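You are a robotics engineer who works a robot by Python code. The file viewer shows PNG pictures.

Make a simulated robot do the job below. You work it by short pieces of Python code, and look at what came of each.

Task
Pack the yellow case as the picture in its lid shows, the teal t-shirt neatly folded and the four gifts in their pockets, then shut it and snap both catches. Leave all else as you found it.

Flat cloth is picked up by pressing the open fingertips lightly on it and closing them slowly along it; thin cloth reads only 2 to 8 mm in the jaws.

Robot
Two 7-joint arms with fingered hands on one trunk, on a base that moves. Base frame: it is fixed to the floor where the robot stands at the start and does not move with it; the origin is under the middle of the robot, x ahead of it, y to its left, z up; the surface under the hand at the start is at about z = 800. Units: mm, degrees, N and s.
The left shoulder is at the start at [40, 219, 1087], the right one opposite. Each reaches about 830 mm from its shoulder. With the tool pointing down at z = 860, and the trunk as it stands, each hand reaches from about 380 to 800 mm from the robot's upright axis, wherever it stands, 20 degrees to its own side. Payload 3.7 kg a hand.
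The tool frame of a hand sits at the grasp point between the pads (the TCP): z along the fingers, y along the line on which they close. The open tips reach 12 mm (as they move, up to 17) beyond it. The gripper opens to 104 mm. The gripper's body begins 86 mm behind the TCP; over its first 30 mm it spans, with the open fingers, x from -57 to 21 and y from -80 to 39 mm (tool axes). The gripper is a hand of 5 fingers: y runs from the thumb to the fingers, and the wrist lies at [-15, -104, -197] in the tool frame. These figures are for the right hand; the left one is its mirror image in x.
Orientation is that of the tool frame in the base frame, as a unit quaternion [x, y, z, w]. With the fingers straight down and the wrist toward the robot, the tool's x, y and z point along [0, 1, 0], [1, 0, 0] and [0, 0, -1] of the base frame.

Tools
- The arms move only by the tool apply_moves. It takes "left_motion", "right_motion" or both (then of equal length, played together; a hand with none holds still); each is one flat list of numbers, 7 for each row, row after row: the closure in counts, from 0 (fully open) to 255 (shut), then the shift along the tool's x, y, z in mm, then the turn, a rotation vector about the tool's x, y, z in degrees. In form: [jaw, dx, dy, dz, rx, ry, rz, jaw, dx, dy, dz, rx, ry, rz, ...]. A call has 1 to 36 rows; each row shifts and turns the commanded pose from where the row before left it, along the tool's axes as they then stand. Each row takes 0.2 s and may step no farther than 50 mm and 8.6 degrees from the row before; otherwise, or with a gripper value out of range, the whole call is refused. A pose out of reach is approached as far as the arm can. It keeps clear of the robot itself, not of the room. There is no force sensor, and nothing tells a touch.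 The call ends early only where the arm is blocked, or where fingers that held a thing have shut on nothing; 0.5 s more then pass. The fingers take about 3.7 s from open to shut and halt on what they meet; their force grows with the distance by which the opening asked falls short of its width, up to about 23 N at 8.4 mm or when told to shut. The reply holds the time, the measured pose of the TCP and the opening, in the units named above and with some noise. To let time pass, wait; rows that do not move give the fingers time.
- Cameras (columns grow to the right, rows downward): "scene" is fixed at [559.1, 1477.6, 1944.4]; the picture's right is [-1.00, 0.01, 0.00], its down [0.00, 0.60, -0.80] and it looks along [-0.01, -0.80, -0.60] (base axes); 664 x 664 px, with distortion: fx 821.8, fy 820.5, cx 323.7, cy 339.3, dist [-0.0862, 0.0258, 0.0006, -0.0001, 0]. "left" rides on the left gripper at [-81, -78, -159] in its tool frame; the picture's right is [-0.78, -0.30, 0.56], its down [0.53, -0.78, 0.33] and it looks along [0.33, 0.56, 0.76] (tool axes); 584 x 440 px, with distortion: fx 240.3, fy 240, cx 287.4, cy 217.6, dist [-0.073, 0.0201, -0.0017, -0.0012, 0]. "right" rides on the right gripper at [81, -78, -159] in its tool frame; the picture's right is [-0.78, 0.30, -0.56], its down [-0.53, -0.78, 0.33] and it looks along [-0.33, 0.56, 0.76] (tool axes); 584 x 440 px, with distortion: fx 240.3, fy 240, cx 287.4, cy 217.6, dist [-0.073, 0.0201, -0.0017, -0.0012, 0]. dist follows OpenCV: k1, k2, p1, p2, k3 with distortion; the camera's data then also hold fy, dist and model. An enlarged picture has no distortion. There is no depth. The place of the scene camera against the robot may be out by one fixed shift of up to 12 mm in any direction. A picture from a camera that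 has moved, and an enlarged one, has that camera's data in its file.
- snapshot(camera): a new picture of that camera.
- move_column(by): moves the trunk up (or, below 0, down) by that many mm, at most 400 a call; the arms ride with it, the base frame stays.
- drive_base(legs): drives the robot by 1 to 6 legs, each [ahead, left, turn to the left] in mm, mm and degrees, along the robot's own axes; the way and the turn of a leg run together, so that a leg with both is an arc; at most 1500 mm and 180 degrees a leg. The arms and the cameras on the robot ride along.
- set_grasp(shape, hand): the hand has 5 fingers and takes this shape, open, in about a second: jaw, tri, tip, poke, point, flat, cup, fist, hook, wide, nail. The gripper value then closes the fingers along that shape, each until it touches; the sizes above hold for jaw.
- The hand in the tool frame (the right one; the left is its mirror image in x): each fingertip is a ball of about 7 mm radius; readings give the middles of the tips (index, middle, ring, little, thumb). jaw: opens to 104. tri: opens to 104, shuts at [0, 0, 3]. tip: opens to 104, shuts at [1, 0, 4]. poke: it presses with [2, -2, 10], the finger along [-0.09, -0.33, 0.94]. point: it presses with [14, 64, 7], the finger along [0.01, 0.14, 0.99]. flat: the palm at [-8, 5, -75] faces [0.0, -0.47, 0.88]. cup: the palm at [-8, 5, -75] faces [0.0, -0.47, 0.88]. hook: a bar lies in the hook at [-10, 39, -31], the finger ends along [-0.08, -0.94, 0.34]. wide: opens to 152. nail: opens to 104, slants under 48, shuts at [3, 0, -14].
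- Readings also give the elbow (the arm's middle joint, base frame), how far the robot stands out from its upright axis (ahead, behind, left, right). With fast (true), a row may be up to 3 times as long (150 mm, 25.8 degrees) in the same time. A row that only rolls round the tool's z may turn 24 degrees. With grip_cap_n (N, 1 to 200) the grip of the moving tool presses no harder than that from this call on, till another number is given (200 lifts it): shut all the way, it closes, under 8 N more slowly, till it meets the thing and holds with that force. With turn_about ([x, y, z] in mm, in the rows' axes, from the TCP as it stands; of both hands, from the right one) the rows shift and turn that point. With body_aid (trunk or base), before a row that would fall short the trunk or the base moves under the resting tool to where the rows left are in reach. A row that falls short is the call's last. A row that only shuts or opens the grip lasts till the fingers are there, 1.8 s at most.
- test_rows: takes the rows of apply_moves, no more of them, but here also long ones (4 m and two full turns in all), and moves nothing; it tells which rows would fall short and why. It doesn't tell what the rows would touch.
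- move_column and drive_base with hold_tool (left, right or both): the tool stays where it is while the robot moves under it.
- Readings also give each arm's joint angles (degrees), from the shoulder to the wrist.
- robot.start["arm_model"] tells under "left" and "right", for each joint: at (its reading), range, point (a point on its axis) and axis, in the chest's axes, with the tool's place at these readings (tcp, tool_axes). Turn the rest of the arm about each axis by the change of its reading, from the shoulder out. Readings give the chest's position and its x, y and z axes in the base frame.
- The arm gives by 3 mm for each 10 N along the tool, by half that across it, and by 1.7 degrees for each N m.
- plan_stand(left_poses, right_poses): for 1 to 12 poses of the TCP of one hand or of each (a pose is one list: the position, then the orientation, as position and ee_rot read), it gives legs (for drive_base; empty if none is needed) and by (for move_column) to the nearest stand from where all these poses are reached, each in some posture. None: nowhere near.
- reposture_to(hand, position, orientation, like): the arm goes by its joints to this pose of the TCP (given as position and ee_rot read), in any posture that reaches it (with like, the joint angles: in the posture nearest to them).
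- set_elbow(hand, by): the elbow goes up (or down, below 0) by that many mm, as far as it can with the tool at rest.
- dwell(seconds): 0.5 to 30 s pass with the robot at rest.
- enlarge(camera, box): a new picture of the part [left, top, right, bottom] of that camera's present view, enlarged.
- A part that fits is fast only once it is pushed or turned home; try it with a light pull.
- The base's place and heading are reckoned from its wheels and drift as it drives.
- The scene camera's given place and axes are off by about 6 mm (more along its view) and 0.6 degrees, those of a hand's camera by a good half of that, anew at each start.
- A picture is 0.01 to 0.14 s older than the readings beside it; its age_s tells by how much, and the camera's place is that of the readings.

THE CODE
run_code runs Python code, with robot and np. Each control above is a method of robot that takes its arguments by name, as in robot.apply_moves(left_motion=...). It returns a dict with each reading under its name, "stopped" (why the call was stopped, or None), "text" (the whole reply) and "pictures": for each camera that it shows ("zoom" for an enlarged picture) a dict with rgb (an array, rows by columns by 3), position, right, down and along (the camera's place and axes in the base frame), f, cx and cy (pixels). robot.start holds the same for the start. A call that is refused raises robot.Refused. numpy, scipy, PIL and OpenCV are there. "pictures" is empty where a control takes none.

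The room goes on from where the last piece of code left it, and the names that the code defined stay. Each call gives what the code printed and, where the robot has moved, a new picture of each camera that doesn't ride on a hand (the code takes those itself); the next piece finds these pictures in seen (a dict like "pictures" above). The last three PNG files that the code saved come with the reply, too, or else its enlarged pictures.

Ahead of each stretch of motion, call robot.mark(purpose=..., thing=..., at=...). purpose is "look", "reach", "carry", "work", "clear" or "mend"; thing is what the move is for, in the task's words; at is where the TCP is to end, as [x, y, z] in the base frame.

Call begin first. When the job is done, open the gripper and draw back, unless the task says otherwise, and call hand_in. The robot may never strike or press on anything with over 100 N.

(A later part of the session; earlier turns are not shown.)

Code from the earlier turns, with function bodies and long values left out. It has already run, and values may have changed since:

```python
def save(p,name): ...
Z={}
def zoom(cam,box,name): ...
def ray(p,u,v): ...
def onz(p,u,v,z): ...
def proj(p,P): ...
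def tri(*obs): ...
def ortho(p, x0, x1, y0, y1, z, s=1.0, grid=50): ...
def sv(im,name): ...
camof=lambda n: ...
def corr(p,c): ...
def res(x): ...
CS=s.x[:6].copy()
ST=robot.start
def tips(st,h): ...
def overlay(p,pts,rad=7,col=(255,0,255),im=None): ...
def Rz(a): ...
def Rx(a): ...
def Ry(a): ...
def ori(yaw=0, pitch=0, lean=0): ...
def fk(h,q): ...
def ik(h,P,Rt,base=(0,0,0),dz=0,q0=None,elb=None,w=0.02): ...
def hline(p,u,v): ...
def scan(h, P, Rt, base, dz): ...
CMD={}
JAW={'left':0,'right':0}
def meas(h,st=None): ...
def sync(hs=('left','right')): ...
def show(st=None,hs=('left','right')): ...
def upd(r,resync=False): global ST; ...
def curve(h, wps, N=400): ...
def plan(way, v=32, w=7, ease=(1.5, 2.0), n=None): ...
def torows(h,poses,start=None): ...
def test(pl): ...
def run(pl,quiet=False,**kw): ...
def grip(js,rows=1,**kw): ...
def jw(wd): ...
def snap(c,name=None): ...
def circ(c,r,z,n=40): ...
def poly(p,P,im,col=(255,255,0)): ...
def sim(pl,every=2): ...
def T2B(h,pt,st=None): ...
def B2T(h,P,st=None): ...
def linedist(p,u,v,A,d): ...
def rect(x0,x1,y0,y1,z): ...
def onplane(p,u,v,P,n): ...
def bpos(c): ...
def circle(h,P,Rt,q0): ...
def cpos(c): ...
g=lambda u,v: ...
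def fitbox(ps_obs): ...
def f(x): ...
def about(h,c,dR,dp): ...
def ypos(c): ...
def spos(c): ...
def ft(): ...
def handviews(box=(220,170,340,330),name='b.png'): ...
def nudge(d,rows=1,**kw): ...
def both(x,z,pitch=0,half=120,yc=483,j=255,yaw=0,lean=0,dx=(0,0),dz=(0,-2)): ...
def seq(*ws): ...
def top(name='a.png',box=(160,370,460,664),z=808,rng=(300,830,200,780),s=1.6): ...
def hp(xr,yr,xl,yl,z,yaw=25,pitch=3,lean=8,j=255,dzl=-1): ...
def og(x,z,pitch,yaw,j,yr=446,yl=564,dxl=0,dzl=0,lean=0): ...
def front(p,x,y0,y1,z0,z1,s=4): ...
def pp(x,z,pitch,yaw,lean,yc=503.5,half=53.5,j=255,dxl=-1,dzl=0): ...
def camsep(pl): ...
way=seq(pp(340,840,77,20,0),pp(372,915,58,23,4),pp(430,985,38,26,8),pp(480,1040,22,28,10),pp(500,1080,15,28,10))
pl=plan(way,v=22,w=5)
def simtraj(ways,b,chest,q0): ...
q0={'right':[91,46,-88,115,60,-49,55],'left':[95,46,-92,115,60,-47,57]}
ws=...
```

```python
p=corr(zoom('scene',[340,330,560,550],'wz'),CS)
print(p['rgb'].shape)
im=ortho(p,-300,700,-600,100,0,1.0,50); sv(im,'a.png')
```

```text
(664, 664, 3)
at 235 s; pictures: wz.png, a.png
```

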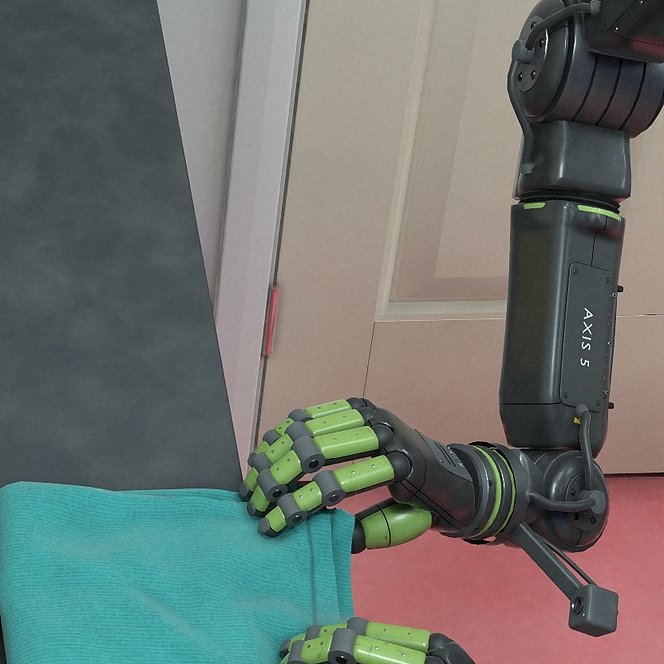

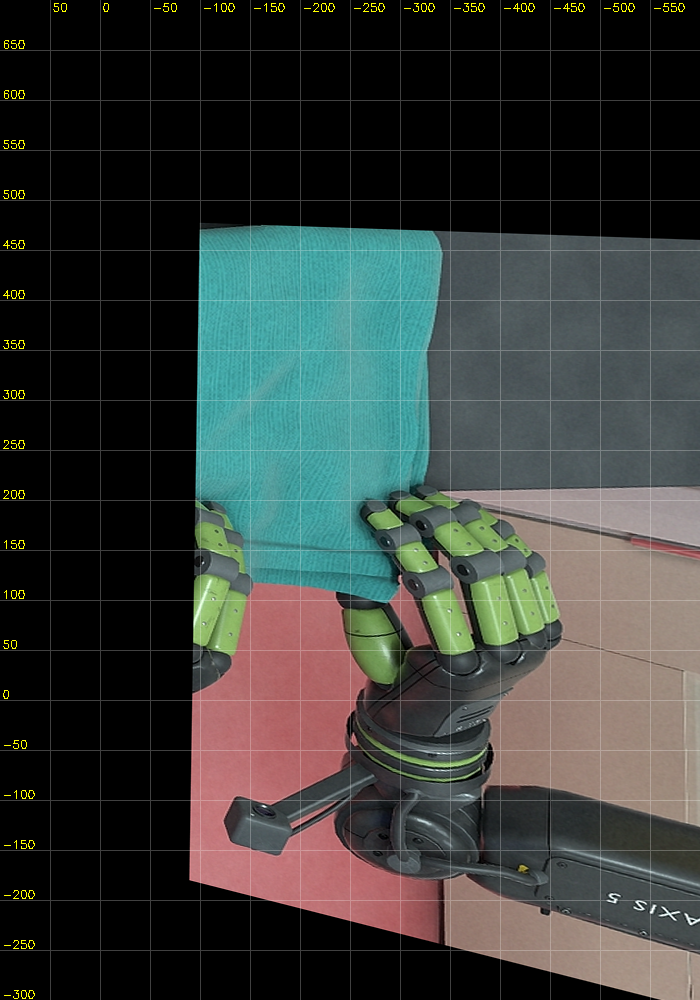

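```python
BT=np.array([125,285,-12.])
def relb(d,bfrom,bto):
    # poses given for base bfrom -> same arm poses for base bto
    R_=Rz(bto[2]-bfrom[2]); out={}
    for h,(p,Rm,j) in d.items():
        q=R_.apply(np.array(p,float)-[bfrom[0],bfrom[1],0])+[bto[0],bto[1],0]; out[h]=(q,R_*Rm,j)
    return out
b0=np.array(ST['robot x, y, heading'])
hang=relb(pp(575,1085,15,28,10,14.5,dxl=-2.5),BT,b0); print(hang['right'][0],hang['left'][0])
mid=relb(pp(0,1045,24,27,9,0),[0,0,0],[462,432,5])
way=seq(pp(340,840,77,20,0),pp(372,915,58,23,4),pp(425,985,39,26,8,495),mid,hang)
pl=plan(way,v=22,w=5)
print(camsep(pl)); r=test(pl); sim(pl,5)
if r['text'].startswith('every'):
    robot.mark(purpose='carry',thing='teal t-shirt',at=list(hang['right'][0]))
    run(pl); print(ST['stands out']); zoom('scene',[260,240,560,540],'a')
```

```text
[ 499.9  285.2 1085. ] [ 474.9  389.3 1085. ]
[72, 72, 82, 93, 105, 115, 125, 133, 140, 146, 148, 146, 143, 140, 136, 135, 133, 131, 129, 128, 127]
21 rows: every row is in reach
left fingertips at the last pose, as now bent (base frame): [[485.0, 380.0, 1085.0], [492.0, 396.0, 1083.0], [493.0, 413.0, 1082.0], [496.0, 430.0, 1092.0], [469.0, 389.0, 1084.0]]
right fingertips at the last pose, as now bent (base frame): [[505.0, 300.0, 1086.0], [517.0, 288.0, 1084.0], [524.0, 273.0, 1082.0], [535.0, 259.0, 1093.0], [494.0, 285.0, 1085.0]]
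r 0 [340. 450. 812.] wr [145. 363. 746.] el [ 98. 146. 939.] q [  13.   30.  -89.   81. -112.  -84.  137.] err 0.0
r 5 [368. 450. 907.] wr [173. 339. 915.] el [ 117.   65. 1004.] q [ 21.  48. -85. 121. -82. -58. 113.] err 0.0
r 10 [430. 439. 992.] wr [ 270.  311. 1082.] el [ 189.   31. 1110.] q [ 55.  57. -84. 134. -12. -45.  86.] err 0.0
r 15 [ 474.  362. 1055.] wr [ 358.  230. 1193.] el [ 176.    2. 1220.] q [ 93.  67. -98. 122.  63. -28.  39.] err 0.1
r 20 [ 500.  285. 1085.] wr [ 417.  151. 1243.] el [ 166.   -2. 1226.] q [ 94.  69. -91. 104. 110. -43. -10.] err 0.0
l 0 [339. 557. 812.] wr [144. 644. 746.] el [107. 861. 940.] q [  16.   29.  -94.   81. -110.  -87.  136.] err 0.0
l 5 [367. 557. 907.] wr [172. 668. 915.] el [ 128.  943. 1008.] q [ 25.  47. -90. 120. -81. -61. 113.] err 0.0
l 10 [428. 546. 992.] wr [ 266.  671. 1082.] el [ 212.  959. 1103.] q [ 58.  51. -87. 134. -13. -51.  87.] err 0.0
l 15 [ 461.  469. 1055.] wr [ 319.  572. 1193.] el [ 311.  864. 1163.] q [ 78.  29. -83. 123.  27. -71.  80.] err 0.0
l 20 [ 475.  389. 1085.] wr [ 343.  477. 1243.] el [ 345.  766. 1192.] q [ 85.  11. -80. 106.  39. -80.  81.] err 0.0
t 240.2 stopped None base [-8.4, 506.8, 0.2] chest [-2.2, 502.9, 1215.9]
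right [ 498.4  285.2 1084.4] off cmd [-1.5 -0.  -0.6] 0.1 w 5.8 elbow [164.0, -4.1, 1231.9] q [97.8, 69.9, -94.3, 105.7, 110.4, -41.4, -9.5]
left [ 474.7  389.6 1084.2] off cmd [-0.2  0.3 -0.8] 0.3 w 3.2 elbow [345.9, 763.9, 1177.1] q [82.1, 10.4, -76.8, 107.4, 36.9, -82.7, 78.9]
[560.0, 300.0, 320.0, 580.0]
at 240 s; pictures: scene, a.png
```

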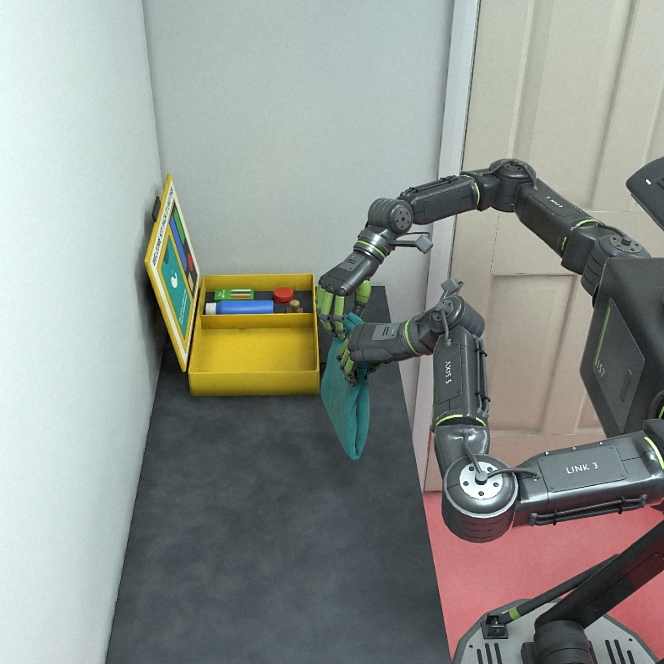

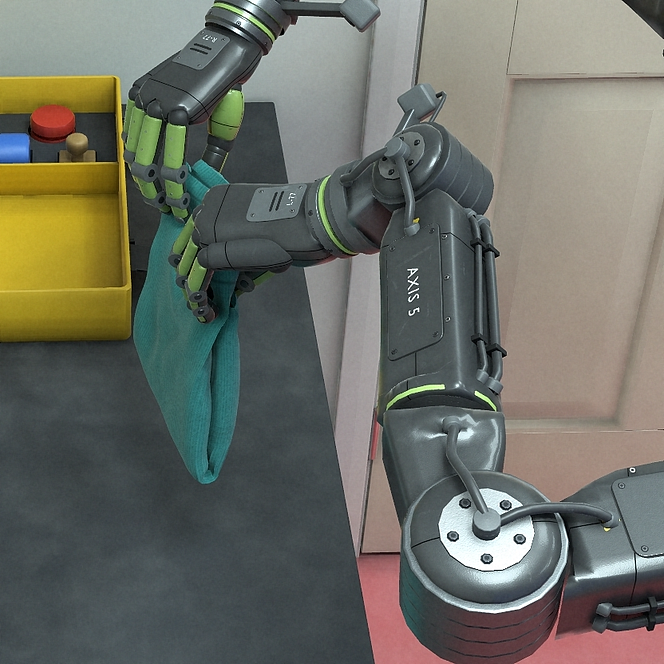

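```python
a,c=handviews((170,120,400,400),'b.png')
Z['hl']=a; Z['hr']=c
s=corr(zoom('scene',[300,300,420,470],'hs'),CS)
print(s['rgb'].shape)
```

```text
(664, 664, 3)
at 241 s; pictures: b.png, hs.png
```

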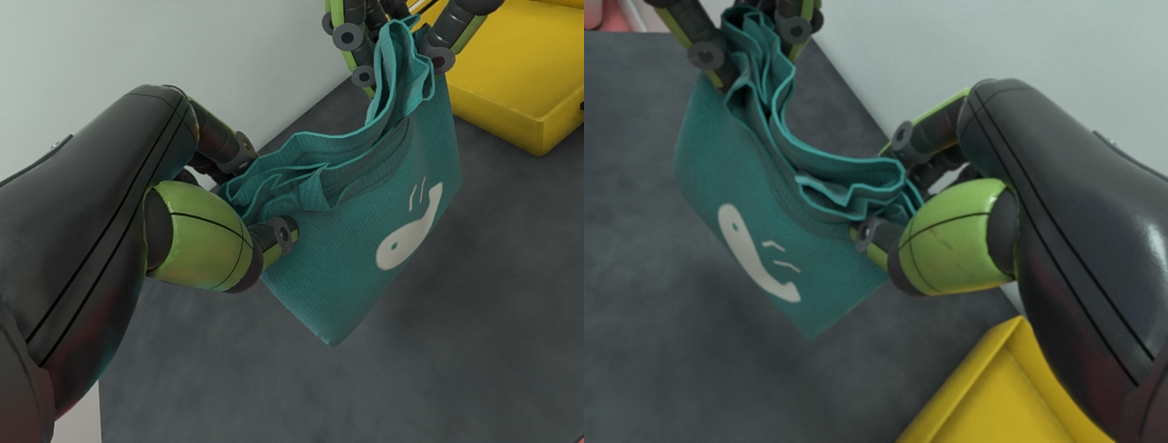

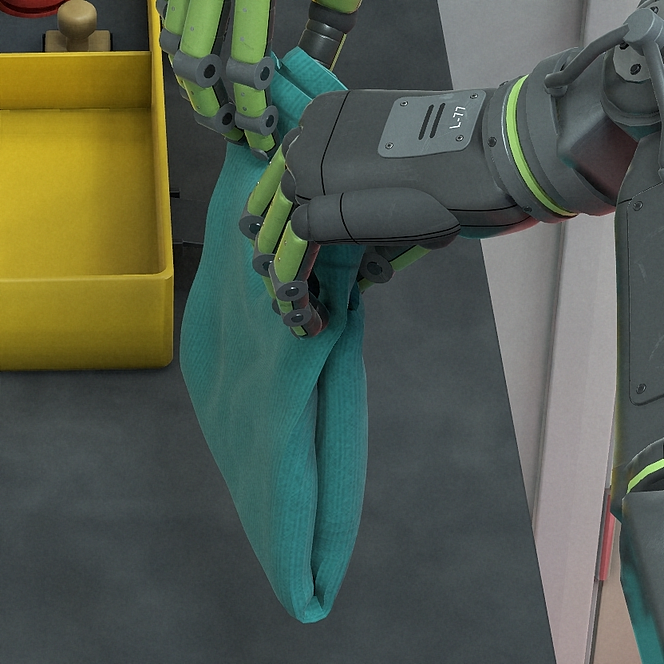

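```python
print(a['rgb'].shape)
try:
    print(tri([(s,315,618),(Z['hl'],331,346)]), tri([(s,182,362),(Z['hr'],228,338)]))
except Exception as e: print(e)
robot.mark(purpose='carry',thing='teal t-shirt',at=[575,-39,1085])
r=robot.set_elbow(hand='right',by=-140); upd(r); show(); print(ST['stands out'])
q0={h:ST[h+'_joint angles'] for h in ['right','left']}
ws=seq(pp(575,1010,15,28,10,14.5),pp(570,985,12,28,10,14.5),pp(640,940,8,28,9,14.5),pp(700,880,3,28,8,14.5),pp(742,832,-5,28,8,14.5))
for b in [(125,285,-12),(135,285,-12)]:
    o=simtraj(ws,b,1140,q0)
    for h in o: print(b,h,[(x[0].tolist(),float(x[2]),x[3][[3,5]].tolist()) for x in o[h]])
```

```text
(443, 584, 3)
not enough values to unpack (expected 3, got 2)
t 242.6 stopped None base [-8.4, 506.8, 0.2] chest [-1.9, 503.3, 1216.5]
left [ 475.1  389.7 1084.3] off cmd [ 0.2  0.4 -0.7] 0.3 w 3.2 elbow [345.9, 763.9, 1177.1] q [81.9, 10.4, -76.8, 107.4, 36.8, -82.8, 78.9]
right [ 498.4  285.7 1084.8] off cmd [-1.5  0.5 -0.2] 0.4 w 5.8 elbow [187.1, 34.0, 1096.8] q [45.8, 54.5, -23.8, 106.0, 86.5, -70.4, -4.0]
[560.0, 300.0, 320.0, 550.0]
(125, 285, -12) right [([219.0, -215.0, 1020.0], 0.0, [104.0, -71.0]), ([215.0, -215.0, 1016.0], 0.0, [104.0, -71.0]), ([277.0, -180.0, 1007.0], 0.0, [86.0, -72.0]), ([331.0, -136.0, 1010.0], 0.1, [63.0, -70.0]), ([396.0, -65.0, 1051.0], 0.2, [27.0, -68.0])]
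(125, 285, -12) left [([524.0, 461.0, 1101.0], 0.0, [106.0, -81.0]), ([522.0, 460.0, 1090.0], 0.0, [105.0, -81.0]), ([519.0, 459.0, 1077.0], 0.0, [89.0, -70.0]), ([512.0, 433.0, 1061.0], 0.1, [67.0, -60.0]), ([491.0, 366.0, 1060.0], 0.2, [34.0, -55.0])]
(135, 285, -12) right [([220.0, -219.0, 1021.0], 0.0, [106.0, -71.0]), ([216.0, -218.0, 1017.0], 0.0, [106.0, -71.0]), ([278.0, -185.0, 1006.0], 0.0, [89.0, -72.0]), ([332.0, -142.0, 1006.0], 0.0, [67.0, -70.0]), ([393.0, -80.0, 1036.0], 0.1, [35.0, -69.0])]
(135, 285, -12) left [([533.0, 459.0, 1101.0], 0.0, [107.0, -83.0]), ([532.0, 458.0, 1090.0], 0.0, [106.0, -82.0]), ([529.0, 460.0, 1076.0], 0.0, [91.0, -71.0]), ([522.0, 437.0, 1060.0], 0.0, [70.0, -61.0]), ([505.0, 378.0, 1056.0], 0.1, [40.0, -56.0])]
at 243 s; pictures: scene
```

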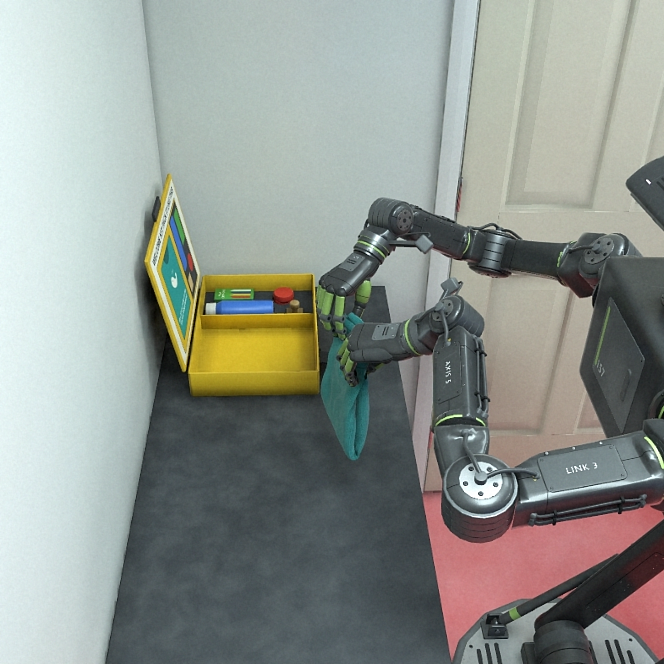

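```python
print(tri((s,315,618),(Z['hl'],331,346)), tri((s,182,362),(Z['hr'],228,338)))
print({k:(v if k!='rgb' else v.shape) for k,v in Z['hl'].items()})
```

```text
(array([481.2, 432.5, 910.6]), [0.4, 0.4]) (array([530.1, 255.1, 907. ]), [10.3, 10.3])
{'position': array([ 346.3,  370.7, 1228.7]), 'right': array([-0.4, -0.8, -0.5]), 'down': array([-0.5,  0.6, -0.6]), 'along': array([ 0.8, -0. , -0.6]), 'f': 361.6, 'cx': 272.4, 'cy': 151.1, 'age_s': 0.043, 'rgb': (443, 584, 3)}
at 243 s; pictures: none, as the robot has not moved
```

```python
b0=np.array(ST['robot x, y, heading']); BT=np.array([128,285,-12.])
d=Rz(-b0[2]).apply([BT[0]-b0[0],BT[1]-b0[1],0]); th=BT[2]-b0[2]
leg=Rz(-th/2).apply(d); print(leg,th)
robot.mark(purpose='carry',thing='teal t-shirt',at=[578,-39,1085])
r=robot.drive_base(legs=[[float(leg[0]),float(leg[1]),float(th)]]); upd(r,True); show(); print(r['text'][:300])
s=corr(zoom('scene',[170,200,400,430],'hs'),CS)
a,c=handviews((100,60,420,440),'b.png')
```

```text
[ 158.5 -206.6    0. ] -12.2
t 245.3 stopped None base [128.6, 284.5, -11.8] chest [134.8, 284.1, 1216.3]
left [ 576.9   72.9 1084.3] off cmd [0. 0. 0.] 0.0 w 2.9 elbow [530.0, 467.0, 1177.1] q [82.0, 10.4, -76.7, 107.5, 36.9, -82.8, 78.9]
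right [ 577.8  -34.7 1084.5] off cmd [0. 0. 0.] 0.0 w 5.8 elbow [221.0, -214.2, 1098.1] q [46.2, 54.6, -24.2, 106.0, 86.6, -70.5, -4.0]
time: 245.3
left_position: [576.9, 72.9, 1084.3]
left_ee_rot: [0.852, 0.501, -0.006, 0.154]
left_width: 2.9
left_shape: jaw
left_fingertips: [[-4.4, 10.7, 5.1], [11.3, 9.1, 3.5], [26.9, 3.0, -0.9], [41.8, 4.6, -11.9], [-2.1, -6.1, 2.2]]
left_joint angles: [82.0, 10.4, -76.7, 107.5, 36.9, -82.8, 78.9
at 246 s; pictures: scene, hs.png, b.png
```

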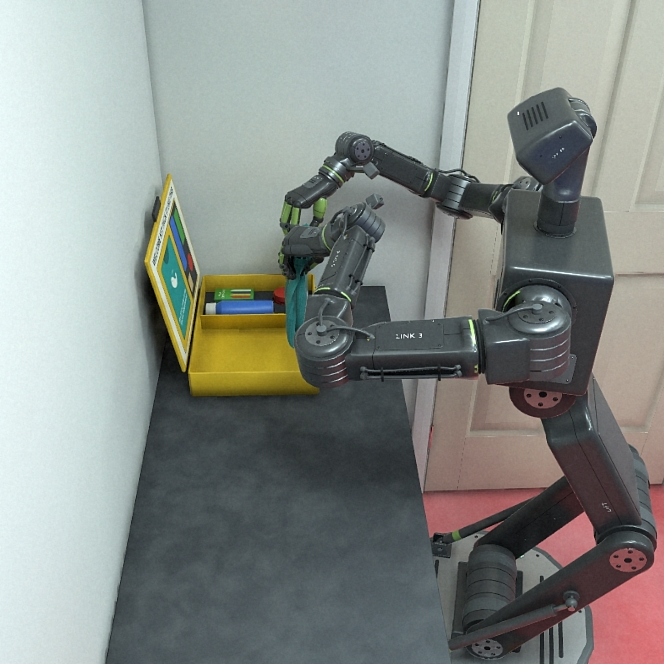

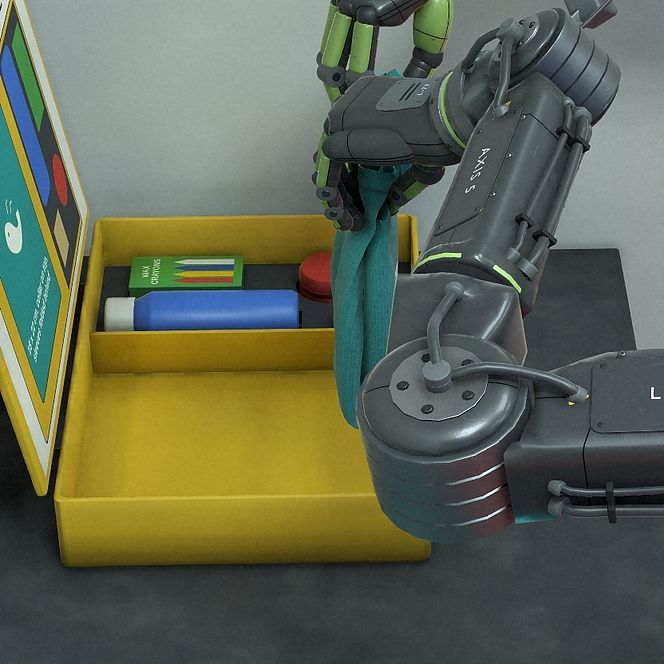

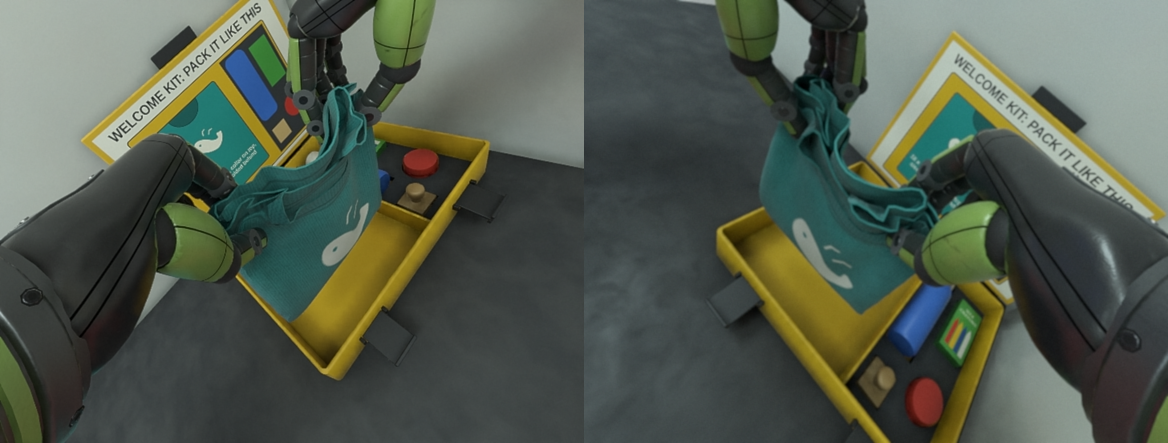

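```python
Z['L1']=a; Z['R1']=c
sv(np.hstack([ortho(a,480,900,-280,180,873,1.4,50),ortho(c,480,900,-280,180,873,1.4,50)]),'a.png')
sv(ortho(s,480,900,-280,180,873,1.4,50),'c.png')
print(tri((a,292,321),(c,180,200)))
```

```text
(array([577.8, 109.3, 938.3]), [1.1, 1.1])
at 246 s; pictures: a.png, c.png
```

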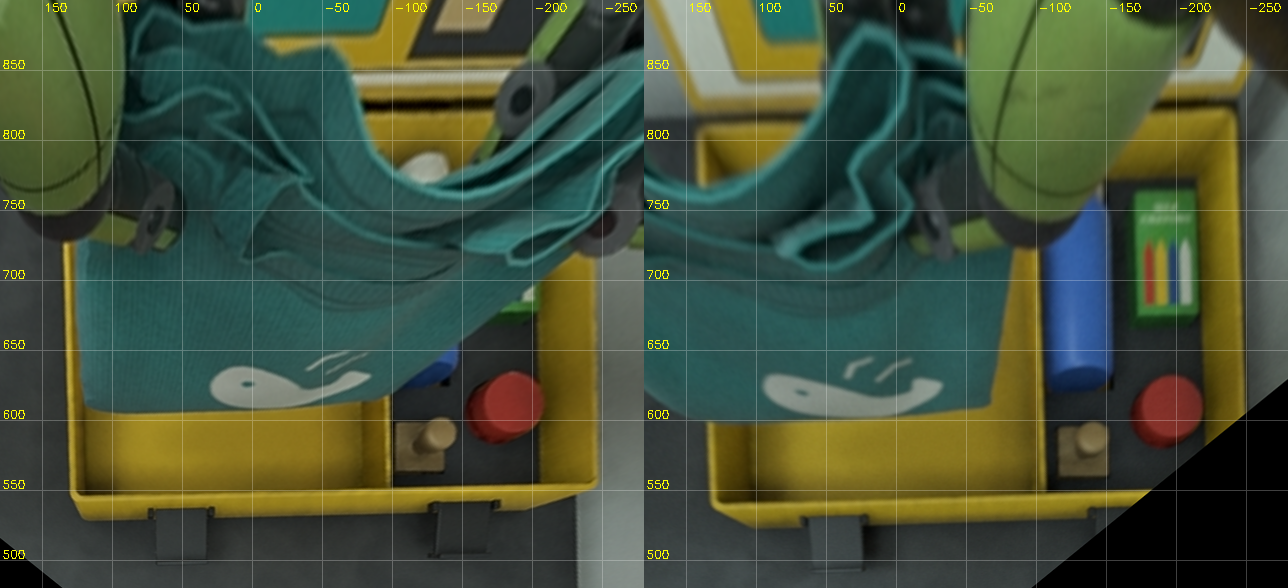

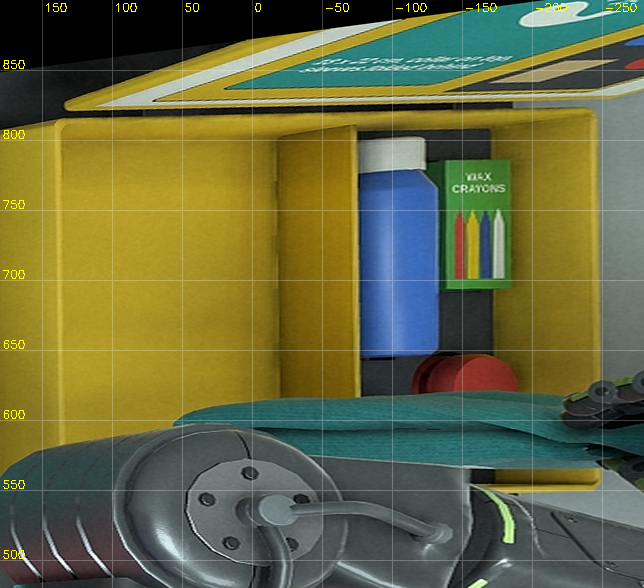

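```python
robot.mark(purpose='carry',thing='teal t-shirt',at=[745,-41,836])
r=robot.move_column(by=-76); upd(r,True); show()
def pq(x,z,pitch,yaw,lean,j=255,half=53.5,yc=13.5):
    return pp(x,z,pitch,yaw,lean,yc+(x-570)*0.02,half,j,dxl=0)
way=seq(pq(570,988,13,27,10),pq(622,955,10,25,10),pq(672,912,7,23,11),pq(716,870,3,21,12),pq(744,837,0,20,12))
pl=plan(way,v=17,w=5)
print(camsep(pl)); r=test(pl); sim(pl,5)
if r['text'].startswith('every'):
    run(pl)
    s=corr(zoom('scene',[150,230,350,430],'hs'),CS)
    a,c=handviews((140,80,420,400),'b.png')
```

```text
t 247.6 stopped None base [128.6, 284.6, -11.8] chest [133.7, 285.3, 1140.1]
left [ 577.1   73.7 1008.9] off cmd [0. 0. 0.] 0.0 w 2.9 elbow [529.9, 467.0, 1101.0] q [82.0, 10.4, -76.6, 107.2, 37.0, -82.7, 78.7]
right [ 577.4  -34.1 1010. ] off cmd [0. 0. 0.] 0.0 w 5.5 elbow [222.1, -214.1, 1022.1] q [46.4, 54.4, -24.1, 105.8, 86.5, -70.8, -4.1]
[124, 118, 114, 110, 106, 102, 100, 97, 95, 93, 90, 87, 84, 81, 77, 74, 74]
17 rows: every row is in reach
left fingertips at the last pose, as now bent (base frame): [[753.0, 61.0, 833.0], [756.0, 76.0, 831.0], [756.0, 93.0, 831.0], [764.0, 109.0, 840.0], [738.0, 69.0, 835.0]]
right fingertips at the last pose, as now bent (base frame): [[752.0, -24.0, 834.0], [758.0, -43.0, 831.0], [758.0, -61.0, 830.0], [766.0, -77.0, 839.0], [737.0, -36.0, 835.0]]
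r 0 [ 574.  -36. 1004.] wr [ 465. -149. 1164.] el [ 219. -217. 1019.] q [ 46.  54. -25. 105.  86. -70.  -4.] err 0.0
r 5 [625. -39. 953.] wr [ 522. -141. 1124.] el [ 259. -193. 1006.] q [ 50.  46. -32.  93.  78. -70.  -6.] err 0.0
r 10 [687. -38. 898.] wr [ 594. -134. 1077.] el [ 311. -154. 1001.] q [ 55.  35. -37.  73.  73. -68. -13.] err 0.0
r 15 [741. -37. 840.] wr [ 661. -125. 1030.] el [ 370.  -98. 1018.] q [ 63.  22. -41.  44.  71. -65. -23.] err 0.0
r 16 [744. -37. 837.] wr [ 665. -125. 1027.] el [ 373.  -94. 1020.] q [ 64.  21. -41.  42.  71. -65. -24.] err 0.0
l 0 [ 574.   72. 1004.] wr [ 465.  183. 1163.] el [ 526.  463. 1098.] q [ 81.  10. -77. 107.  37. -82.  79.] err 0.0
l 5 [625.  68. 953.] wr [ 522.  170. 1124.] el [ 523.  460. 1079.] q [ 78.  10. -79.  94.  38. -74.  74.] err 0.0
l 10 [687.  69. 898.] wr [ 594.  166. 1077.] el [ 517.  448. 1061.] q [ 75.   7. -79.  76.  41. -63.  66.] err 0.0
l 15 [741.  70. 840.] wr [ 662.  159. 1030.] el [ 505.  407. 1049.] q [ 72.  -0. -78.  51.  49. -53.  52.] err 0.0
l 16 [744.  70. 837.] wr [ 665.  159. 1027.] el [ 504.  403. 1049.] q [ 72.  -1. -78.  49.  50. -53.  51.] err 0.0
t 251.8 stopped None base [128.6, 284.6, -11.8] chest [134.6, 285.4, 1140.5]
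right [743.7 -36.8 835.9] off cmd [-0.3 -0.3 -1.1] 0.1 w 5.2 elbow [370.1, -95.0, 1015.8] q [62.4, 21.9, -40.4, 44.6, 70.4, -65.2, -23.3]
left [743.3  69.8 837.1] off cmd [-0.7 -0.7  0.1] 0.4 w 2.9 elbow [508.1, 409.9, 1048.0] q [72.2, -0.4, -78.5, 51.1, 48.8, -53.3, 52.9]
at 253 s; pictures: scene, hs.png, b.png
```

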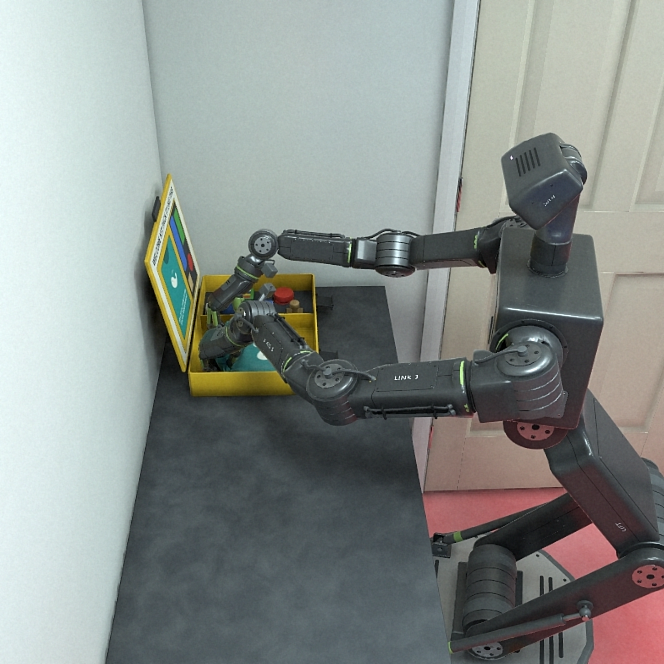

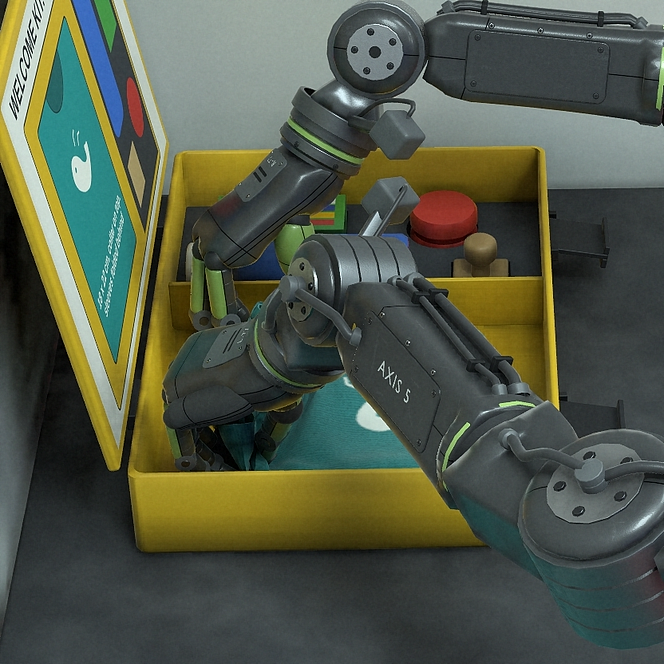

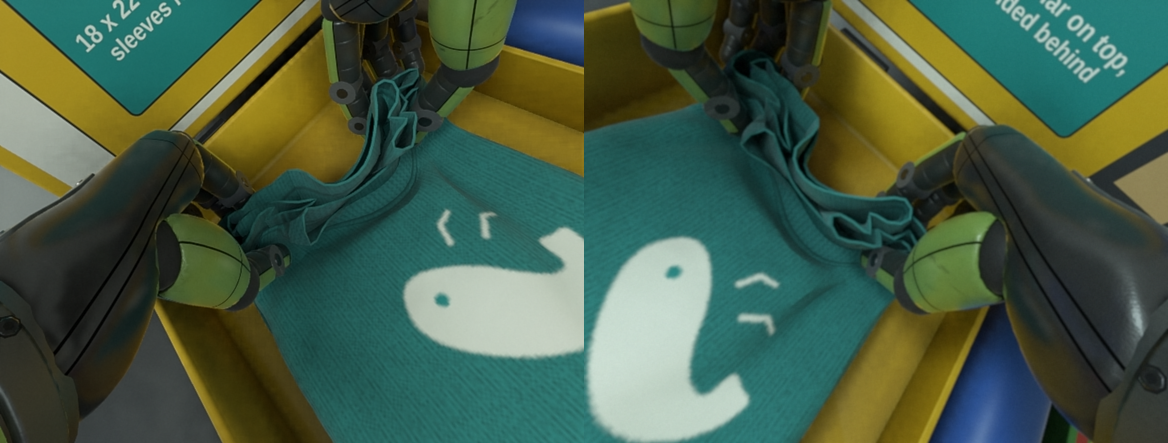

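```python
l=snap('left'); r_=snap('right')
sv(np.hstack([l['rgb'],r_['rgb']]),'b.png')
sv(np.hstack([ortho(l,520,860,-150,180,826,1.8,50),ortho(r_,520,860,-150,180,826,1.8,50)]),'a.png')
sv(np.hstack([ortho(l,520,860,-150,180,873,1.8,50),ortho(r_,520,860,-150,180,873,1.8,50)]),'c.png')
```

```text
at 255 s; pictures: b.png, a.png, c.png
```

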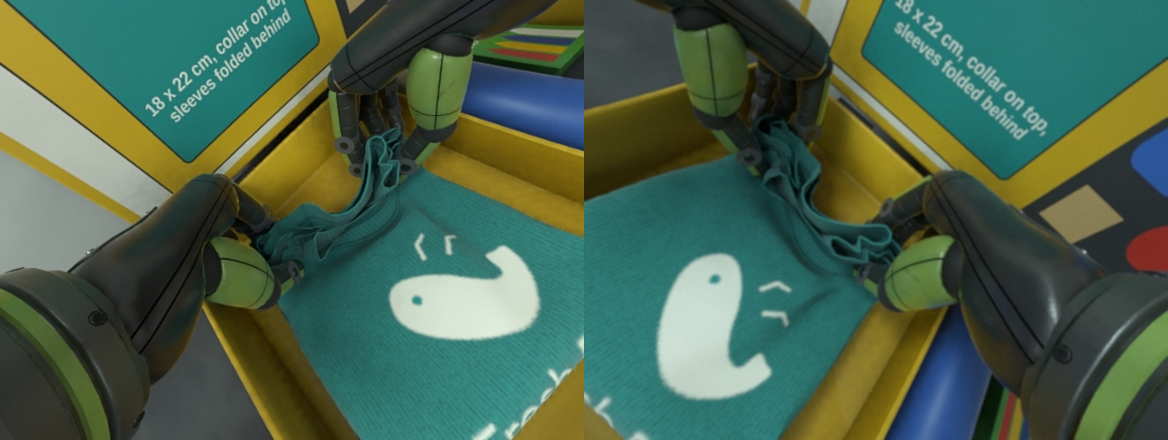

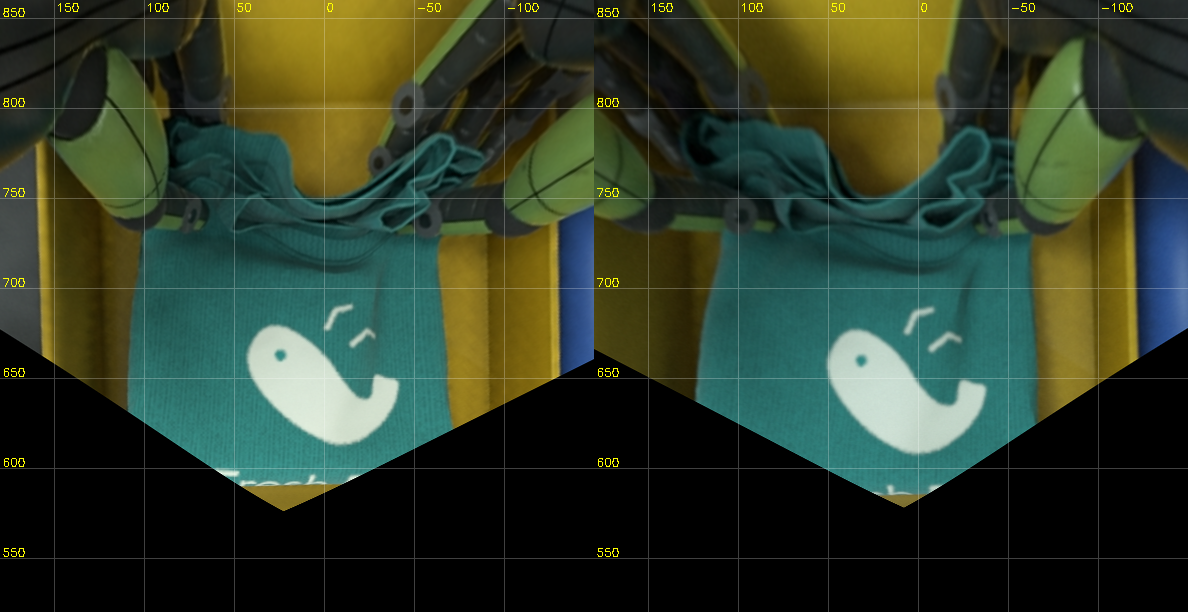

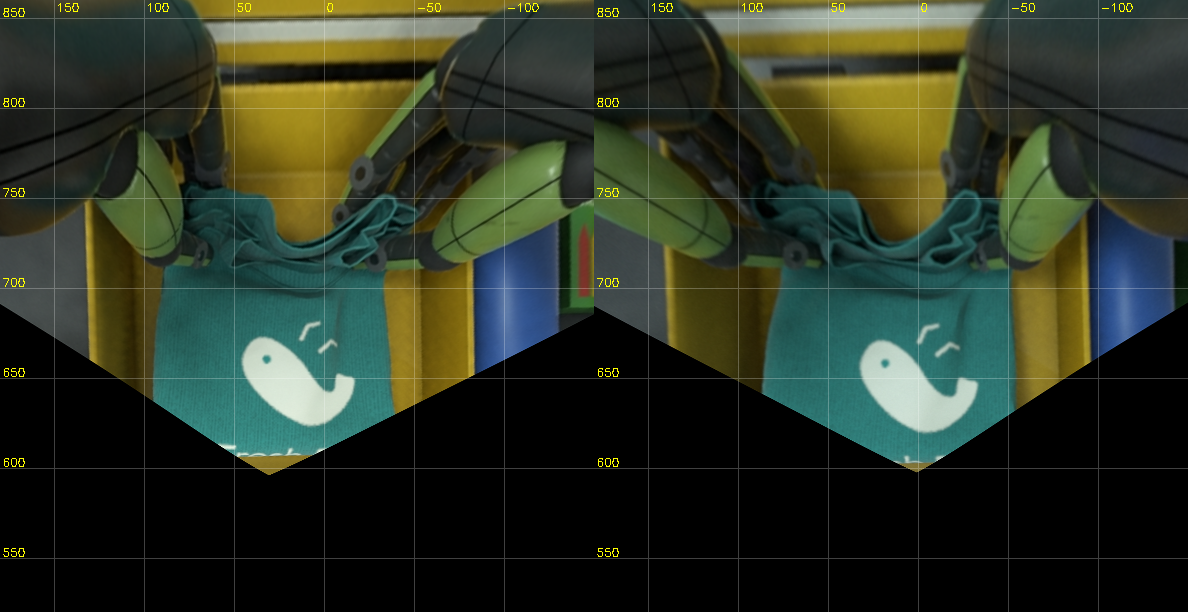

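```python
robot.mark(purpose='carry',thing='teal t-shirt',at=[748,-40,837])
pl=plan(seq(pq(748,837,-11,15,13,half=57)),v=10,w=4); print(camsep(pl)); r=test(pl)
if r['text'].startswith('every'):
    run(pl)
    robot.mark(purpose='clear',thing='teal t-shirt',at=[720,-55,985])
    grip({'right':165,'left':165},1); show()
    way=seq(pq(755,860,-9,15,13,j=165,half=57),pq(762,900,-3,16,13,j=165,half=58),pq(752,945,4,18,12,j=165,half=62),pq(720,985,10,20,10,j=165,half=72))
    pl=plan(way,v=[13,18,25,25],w=5); print(camsep(pl)); r=test(pl)
    if r['text'].startswith('every'): run(pl)
    s=corr(zoom('scene',[150,230,350,430],'hs'),CS)
    l=snap('left'); r_=snap('right')
    sv(np.hstack([l['rgb'],r_['rgb']]),'b.png')
    sv(np.hstack([ortho(l,520,860,-150,180,826,1.8,50),ortho(r_,520,860,-150,180,826,1.8,50)]),'a.png')
```

```text
[71, 65, 59, 55, 53]
5 rows: every row is in reach
left fingertips at the last pose, as now bent (base frame): [[756.0, 66.0, 831.0], [758.0, 81.0, 829.0], [757.0, 98.0, 830.0], [765.0, 114.0, 838.0], [741.0, 72.0, 836.0]]
right fingertips at the last pose, as now bent (base frame): [[756.0, -28.0, 832.0], [760.0, -48.0, 829.0], [759.0, -66.0, 829.0], [767.0, -82.0, 837.0], [742.0, -40.0, 836.0]]
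t 256.8 stopped None base [128.6, 284.6, -11.8] chest [135.1, 285.1, 1140.3]
right [749.  -40.5 835.3] off cmd [ 1.  -0.6 -1.7] 0.3 w 4.6 elbow [407.9, -57.0, 1059.8] q [72.3, 13.7, -44.1, 24.5, 66.6, -69.5, -21.6]
left [748.7  72.4 837. ] off cmd [ 0.7 -1.7  0. ] 0.2 w 2.9 elbow [499.0, 363.0, 1079.1] q [78.1, -9.0, -83.3, 30.5, 68.4, -56.4, 44.5]
t 258.9 stopped None base [128.7, 284.6, -11.8] chest [135.6, 285.3, 1140.4]
right [748.3 -40.3 835.8] off cmd [ 0.3 -0.4 -1.2] 0.3 w 38.9 elbow [408.9, -54.9, 1062.0] q [72.7, 13.3, -44.1, 23.6, 66.5, -70.0, -21.8]
left [747.8  72.9 837.4] off cmd [-0.2 -1.2  0.4] 0.3 w 37.1 elbow [500.0, 365.9, 1079.0] q [78.1, -8.5, -83.5, 31.8, 68.0, -56.6, 45.3]
t 258.9 stopped None base [128.7, 284.6, -11.8] chest [135.6, 285.3, 1140.4]
left [747.8  72.9 837.4] off cmd [-0.2 -1.2  0.4] 0.3 w 37.1 elbow [500.0, 365.9, 1079.0] q [78.1, -8.5, -83.5, 31.8, 68.0, -56.6, 45.3]
right [748.3 -40.3 835.8] off cmd [ 0.3 -0.4 -1.2] 0.3 w 38.9 elbow [408.9, -54.9, 1062.0] q [72.7, 13.3, -44.1, 23.6, 66.5, -70.0, -21.8]
[54, 55, 59, 65, 72, 82, 93, 104, 115, 119]
10 rows: every row is in reach
left fingertips at the last pose, as now bent (base frame): [[742.0, 73.0, 987.0], [748.0, 88.0, 984.0], [754.0, 105.0, 985.0], [760.0, 120.0, 994.0], [696.0, 96.0, 977.0]]
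right fingertips at the last pose, as now bent (base frame): [[742.0, -41.0, 986.0], [749.0, -56.0, 983.0], [754.0, -73.0, 984.0], [760.0, -88.0, 993.0], [695.0, -64.0, 976.0]]
t 262.1 stopped None base [128.6, 284.6, -11.8] chest [135.3, 285.3, 1141.0]
right [720.  -56.  984.3] off cmd [ 0.  -0.5 -0.7] 0.2 w 38.9 elbow [336.1, -150.9, 1041.9] q [64.9, 34.1, -35.6, 69.3, 73.3, -72.1, -11.7]
left [719.9  87.2 985. ] off cmd [-0.1 -1.3  0. ] 0.2 w 37.1 elbow [531.9, 466.0, 1134.9] q [88.5, 10.4, -84.7, 78.2, 49.0, -64.1, 69.5]
at 262 s; pictures: scene, hs.png, b.png, a.png
```

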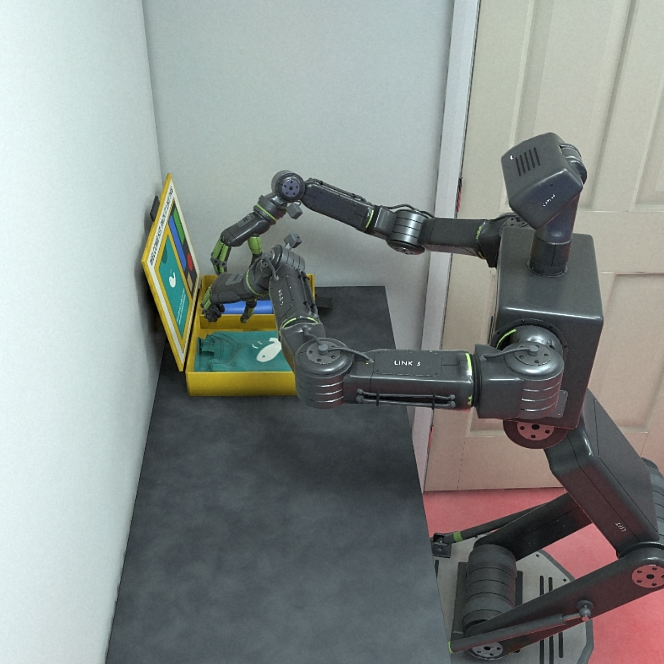

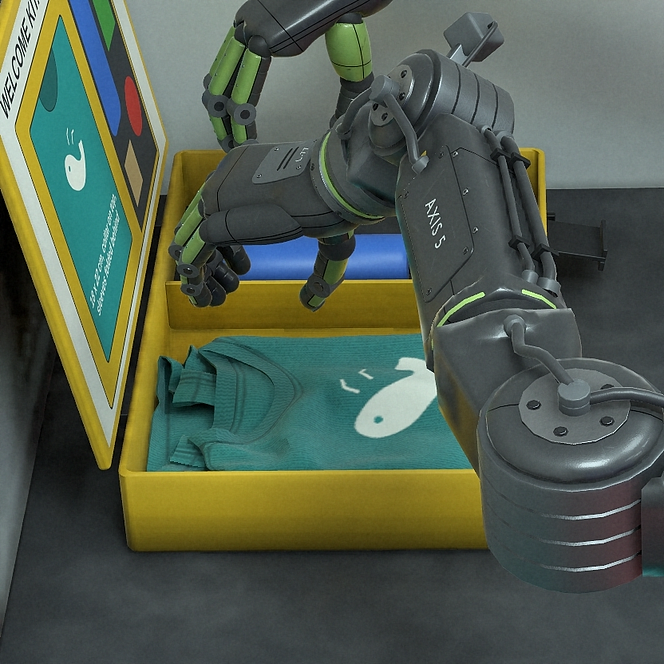

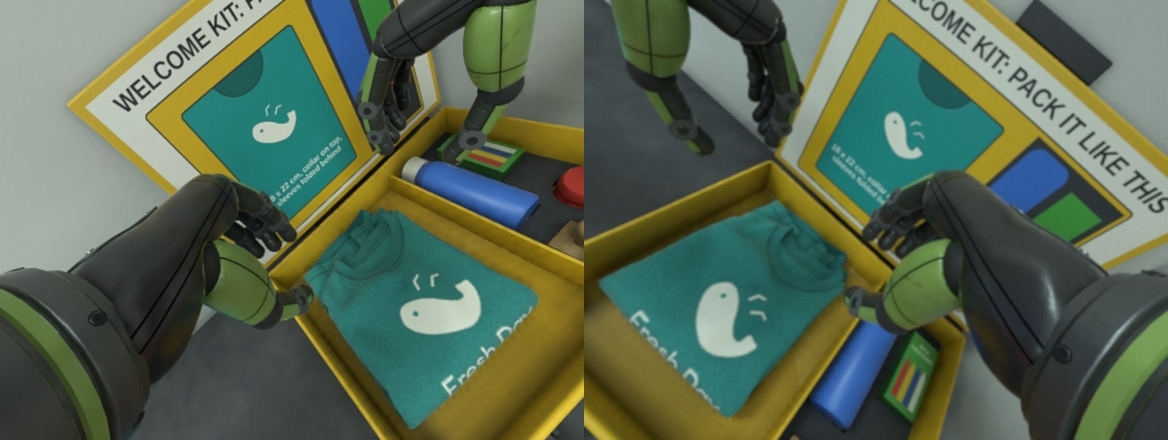

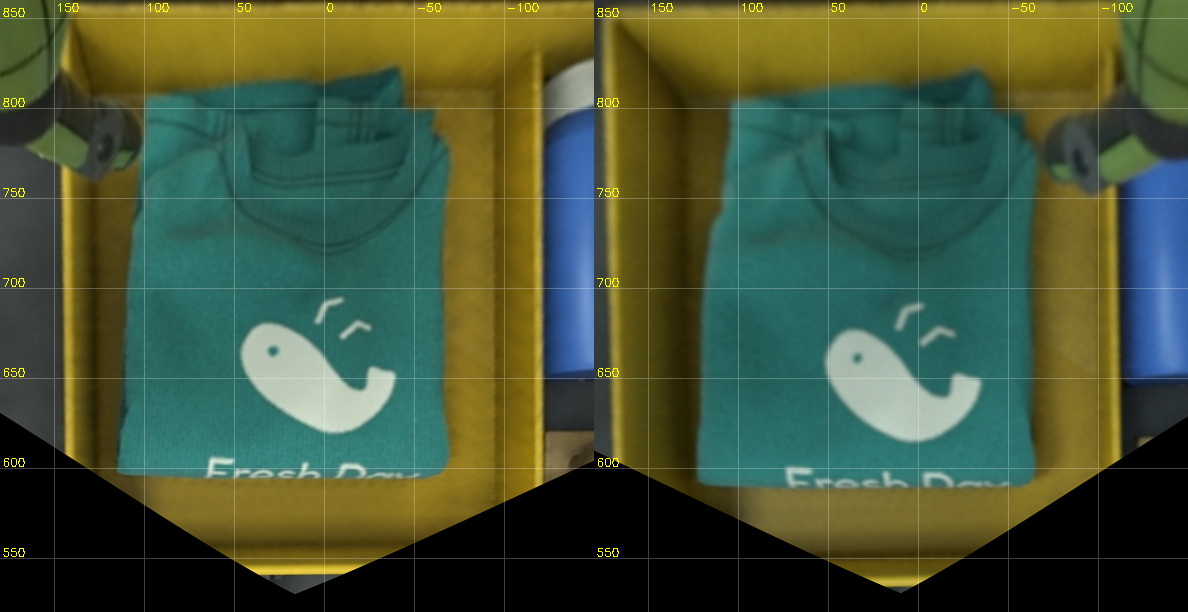

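```python
a=zoom('left',[290,170,450,330],'zl'); c=zoom('right',[140,160,300,320],'zr')
s2=corr(zoom('scene',[180,310,270,400],'hs2'),CS)
```

```text
at 262 s; pictures: zl.png, zr.png, hs2.png
```

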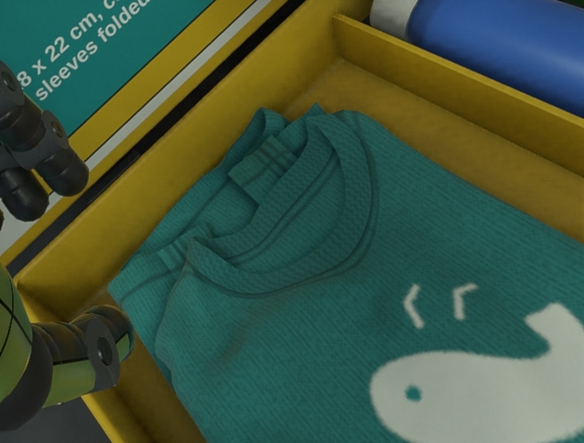

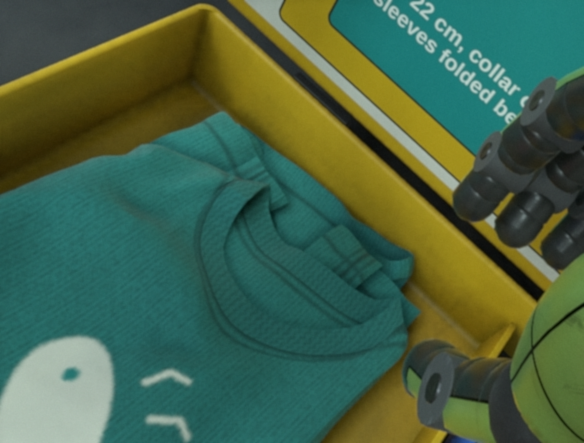

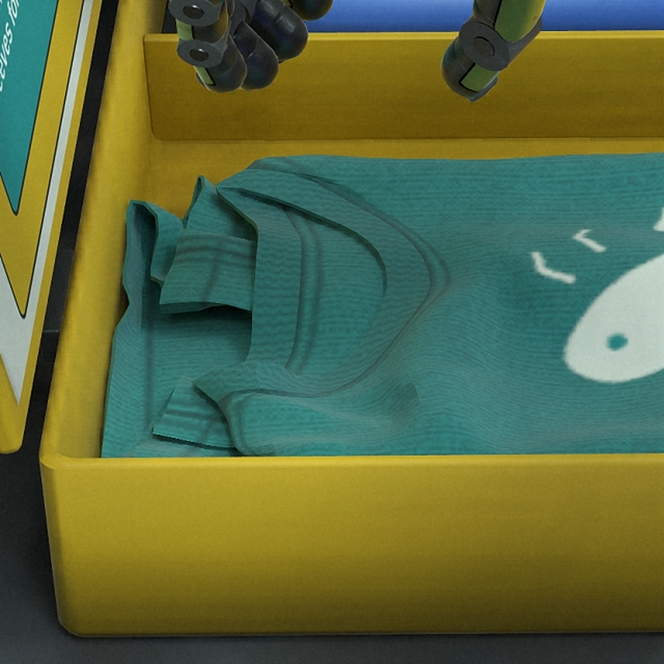

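```python
print('hem corner',tri((s2,133,200),(a,263,107)),tri((s2,133,200),(c,412,258)),tri((a,263,107),(c,412,258)))
print('mid layer corner',tri((s2,201,177),(a,317,102)),tri((a,317,102),(c,419,312)))
print('cuff corner',tri((s2,160,305),(a,227,175)),tri((a,227,175),(c,340,225)))
print('eye',tri((s2,617,342),(a,413,393)),tri((a,413,393),(c,70,374)))
print('left hem corner',tri((a,108,288),(c,221,112)))
print('case far-left',tri((s2,44,458),(c,207,6)))
sv(ortho(s,500,900,-280,180,873,1.6,50),'a.png')
```

```text
hem corner (array([815.8, -39.4, 834.5]), [0.7, 0.7]) (array([814.6, -36.1, 836.4]), [1.5, 1.5]) (array([808.9, -35.9, 842.7]), [0.4, 0.4])
mid layer corner (array([797.8, -62. , 827. ]), [0.4, 0.4]) (array([792.8, -58.8, 833.5]), [0.4, 0.4])
cuff corner (array([803.9,   4.1, 826.8]), [0.4, 0.4]) (array([798.3,   5.9, 833.6]), [0.5, 0.5])
eye (array([663.9,  29.1, 830.6]), [0.1, 0.1]) (array([660.5,  30.3, 839. ]), [1.8, 1.8])
left hem corner (array([796.4,  97.6, 836.4]), [0.6, 0.6])
case far-left (array([817.3, 138.1, 873.1]), [2.5, 2.5])
at 262 s; pictures: a.png
```

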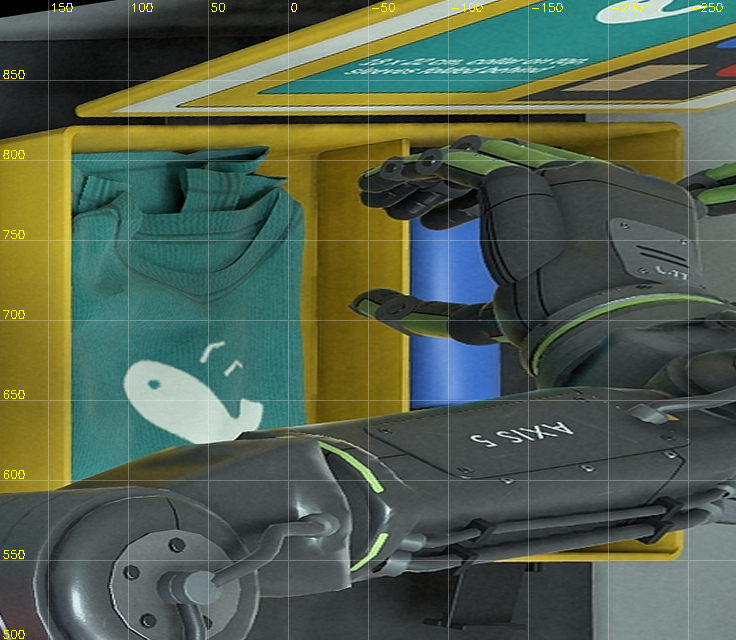

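```python
s3=corr(zoom('scene',[110,165,220,275],'hs3'),CS)
c=zoom('right',[400,0,584,140],'zr')
print(l['position'],r_['position'])
s4=corr(zoom('scene',[120,250,230,400],'hs4'),CS)
```

```text
[ 601.8   75.  1139.3] [ 601.2  -42.7 1139.7]
at 262 s; pictures: hs3.png, zr.png, hs4.png
```

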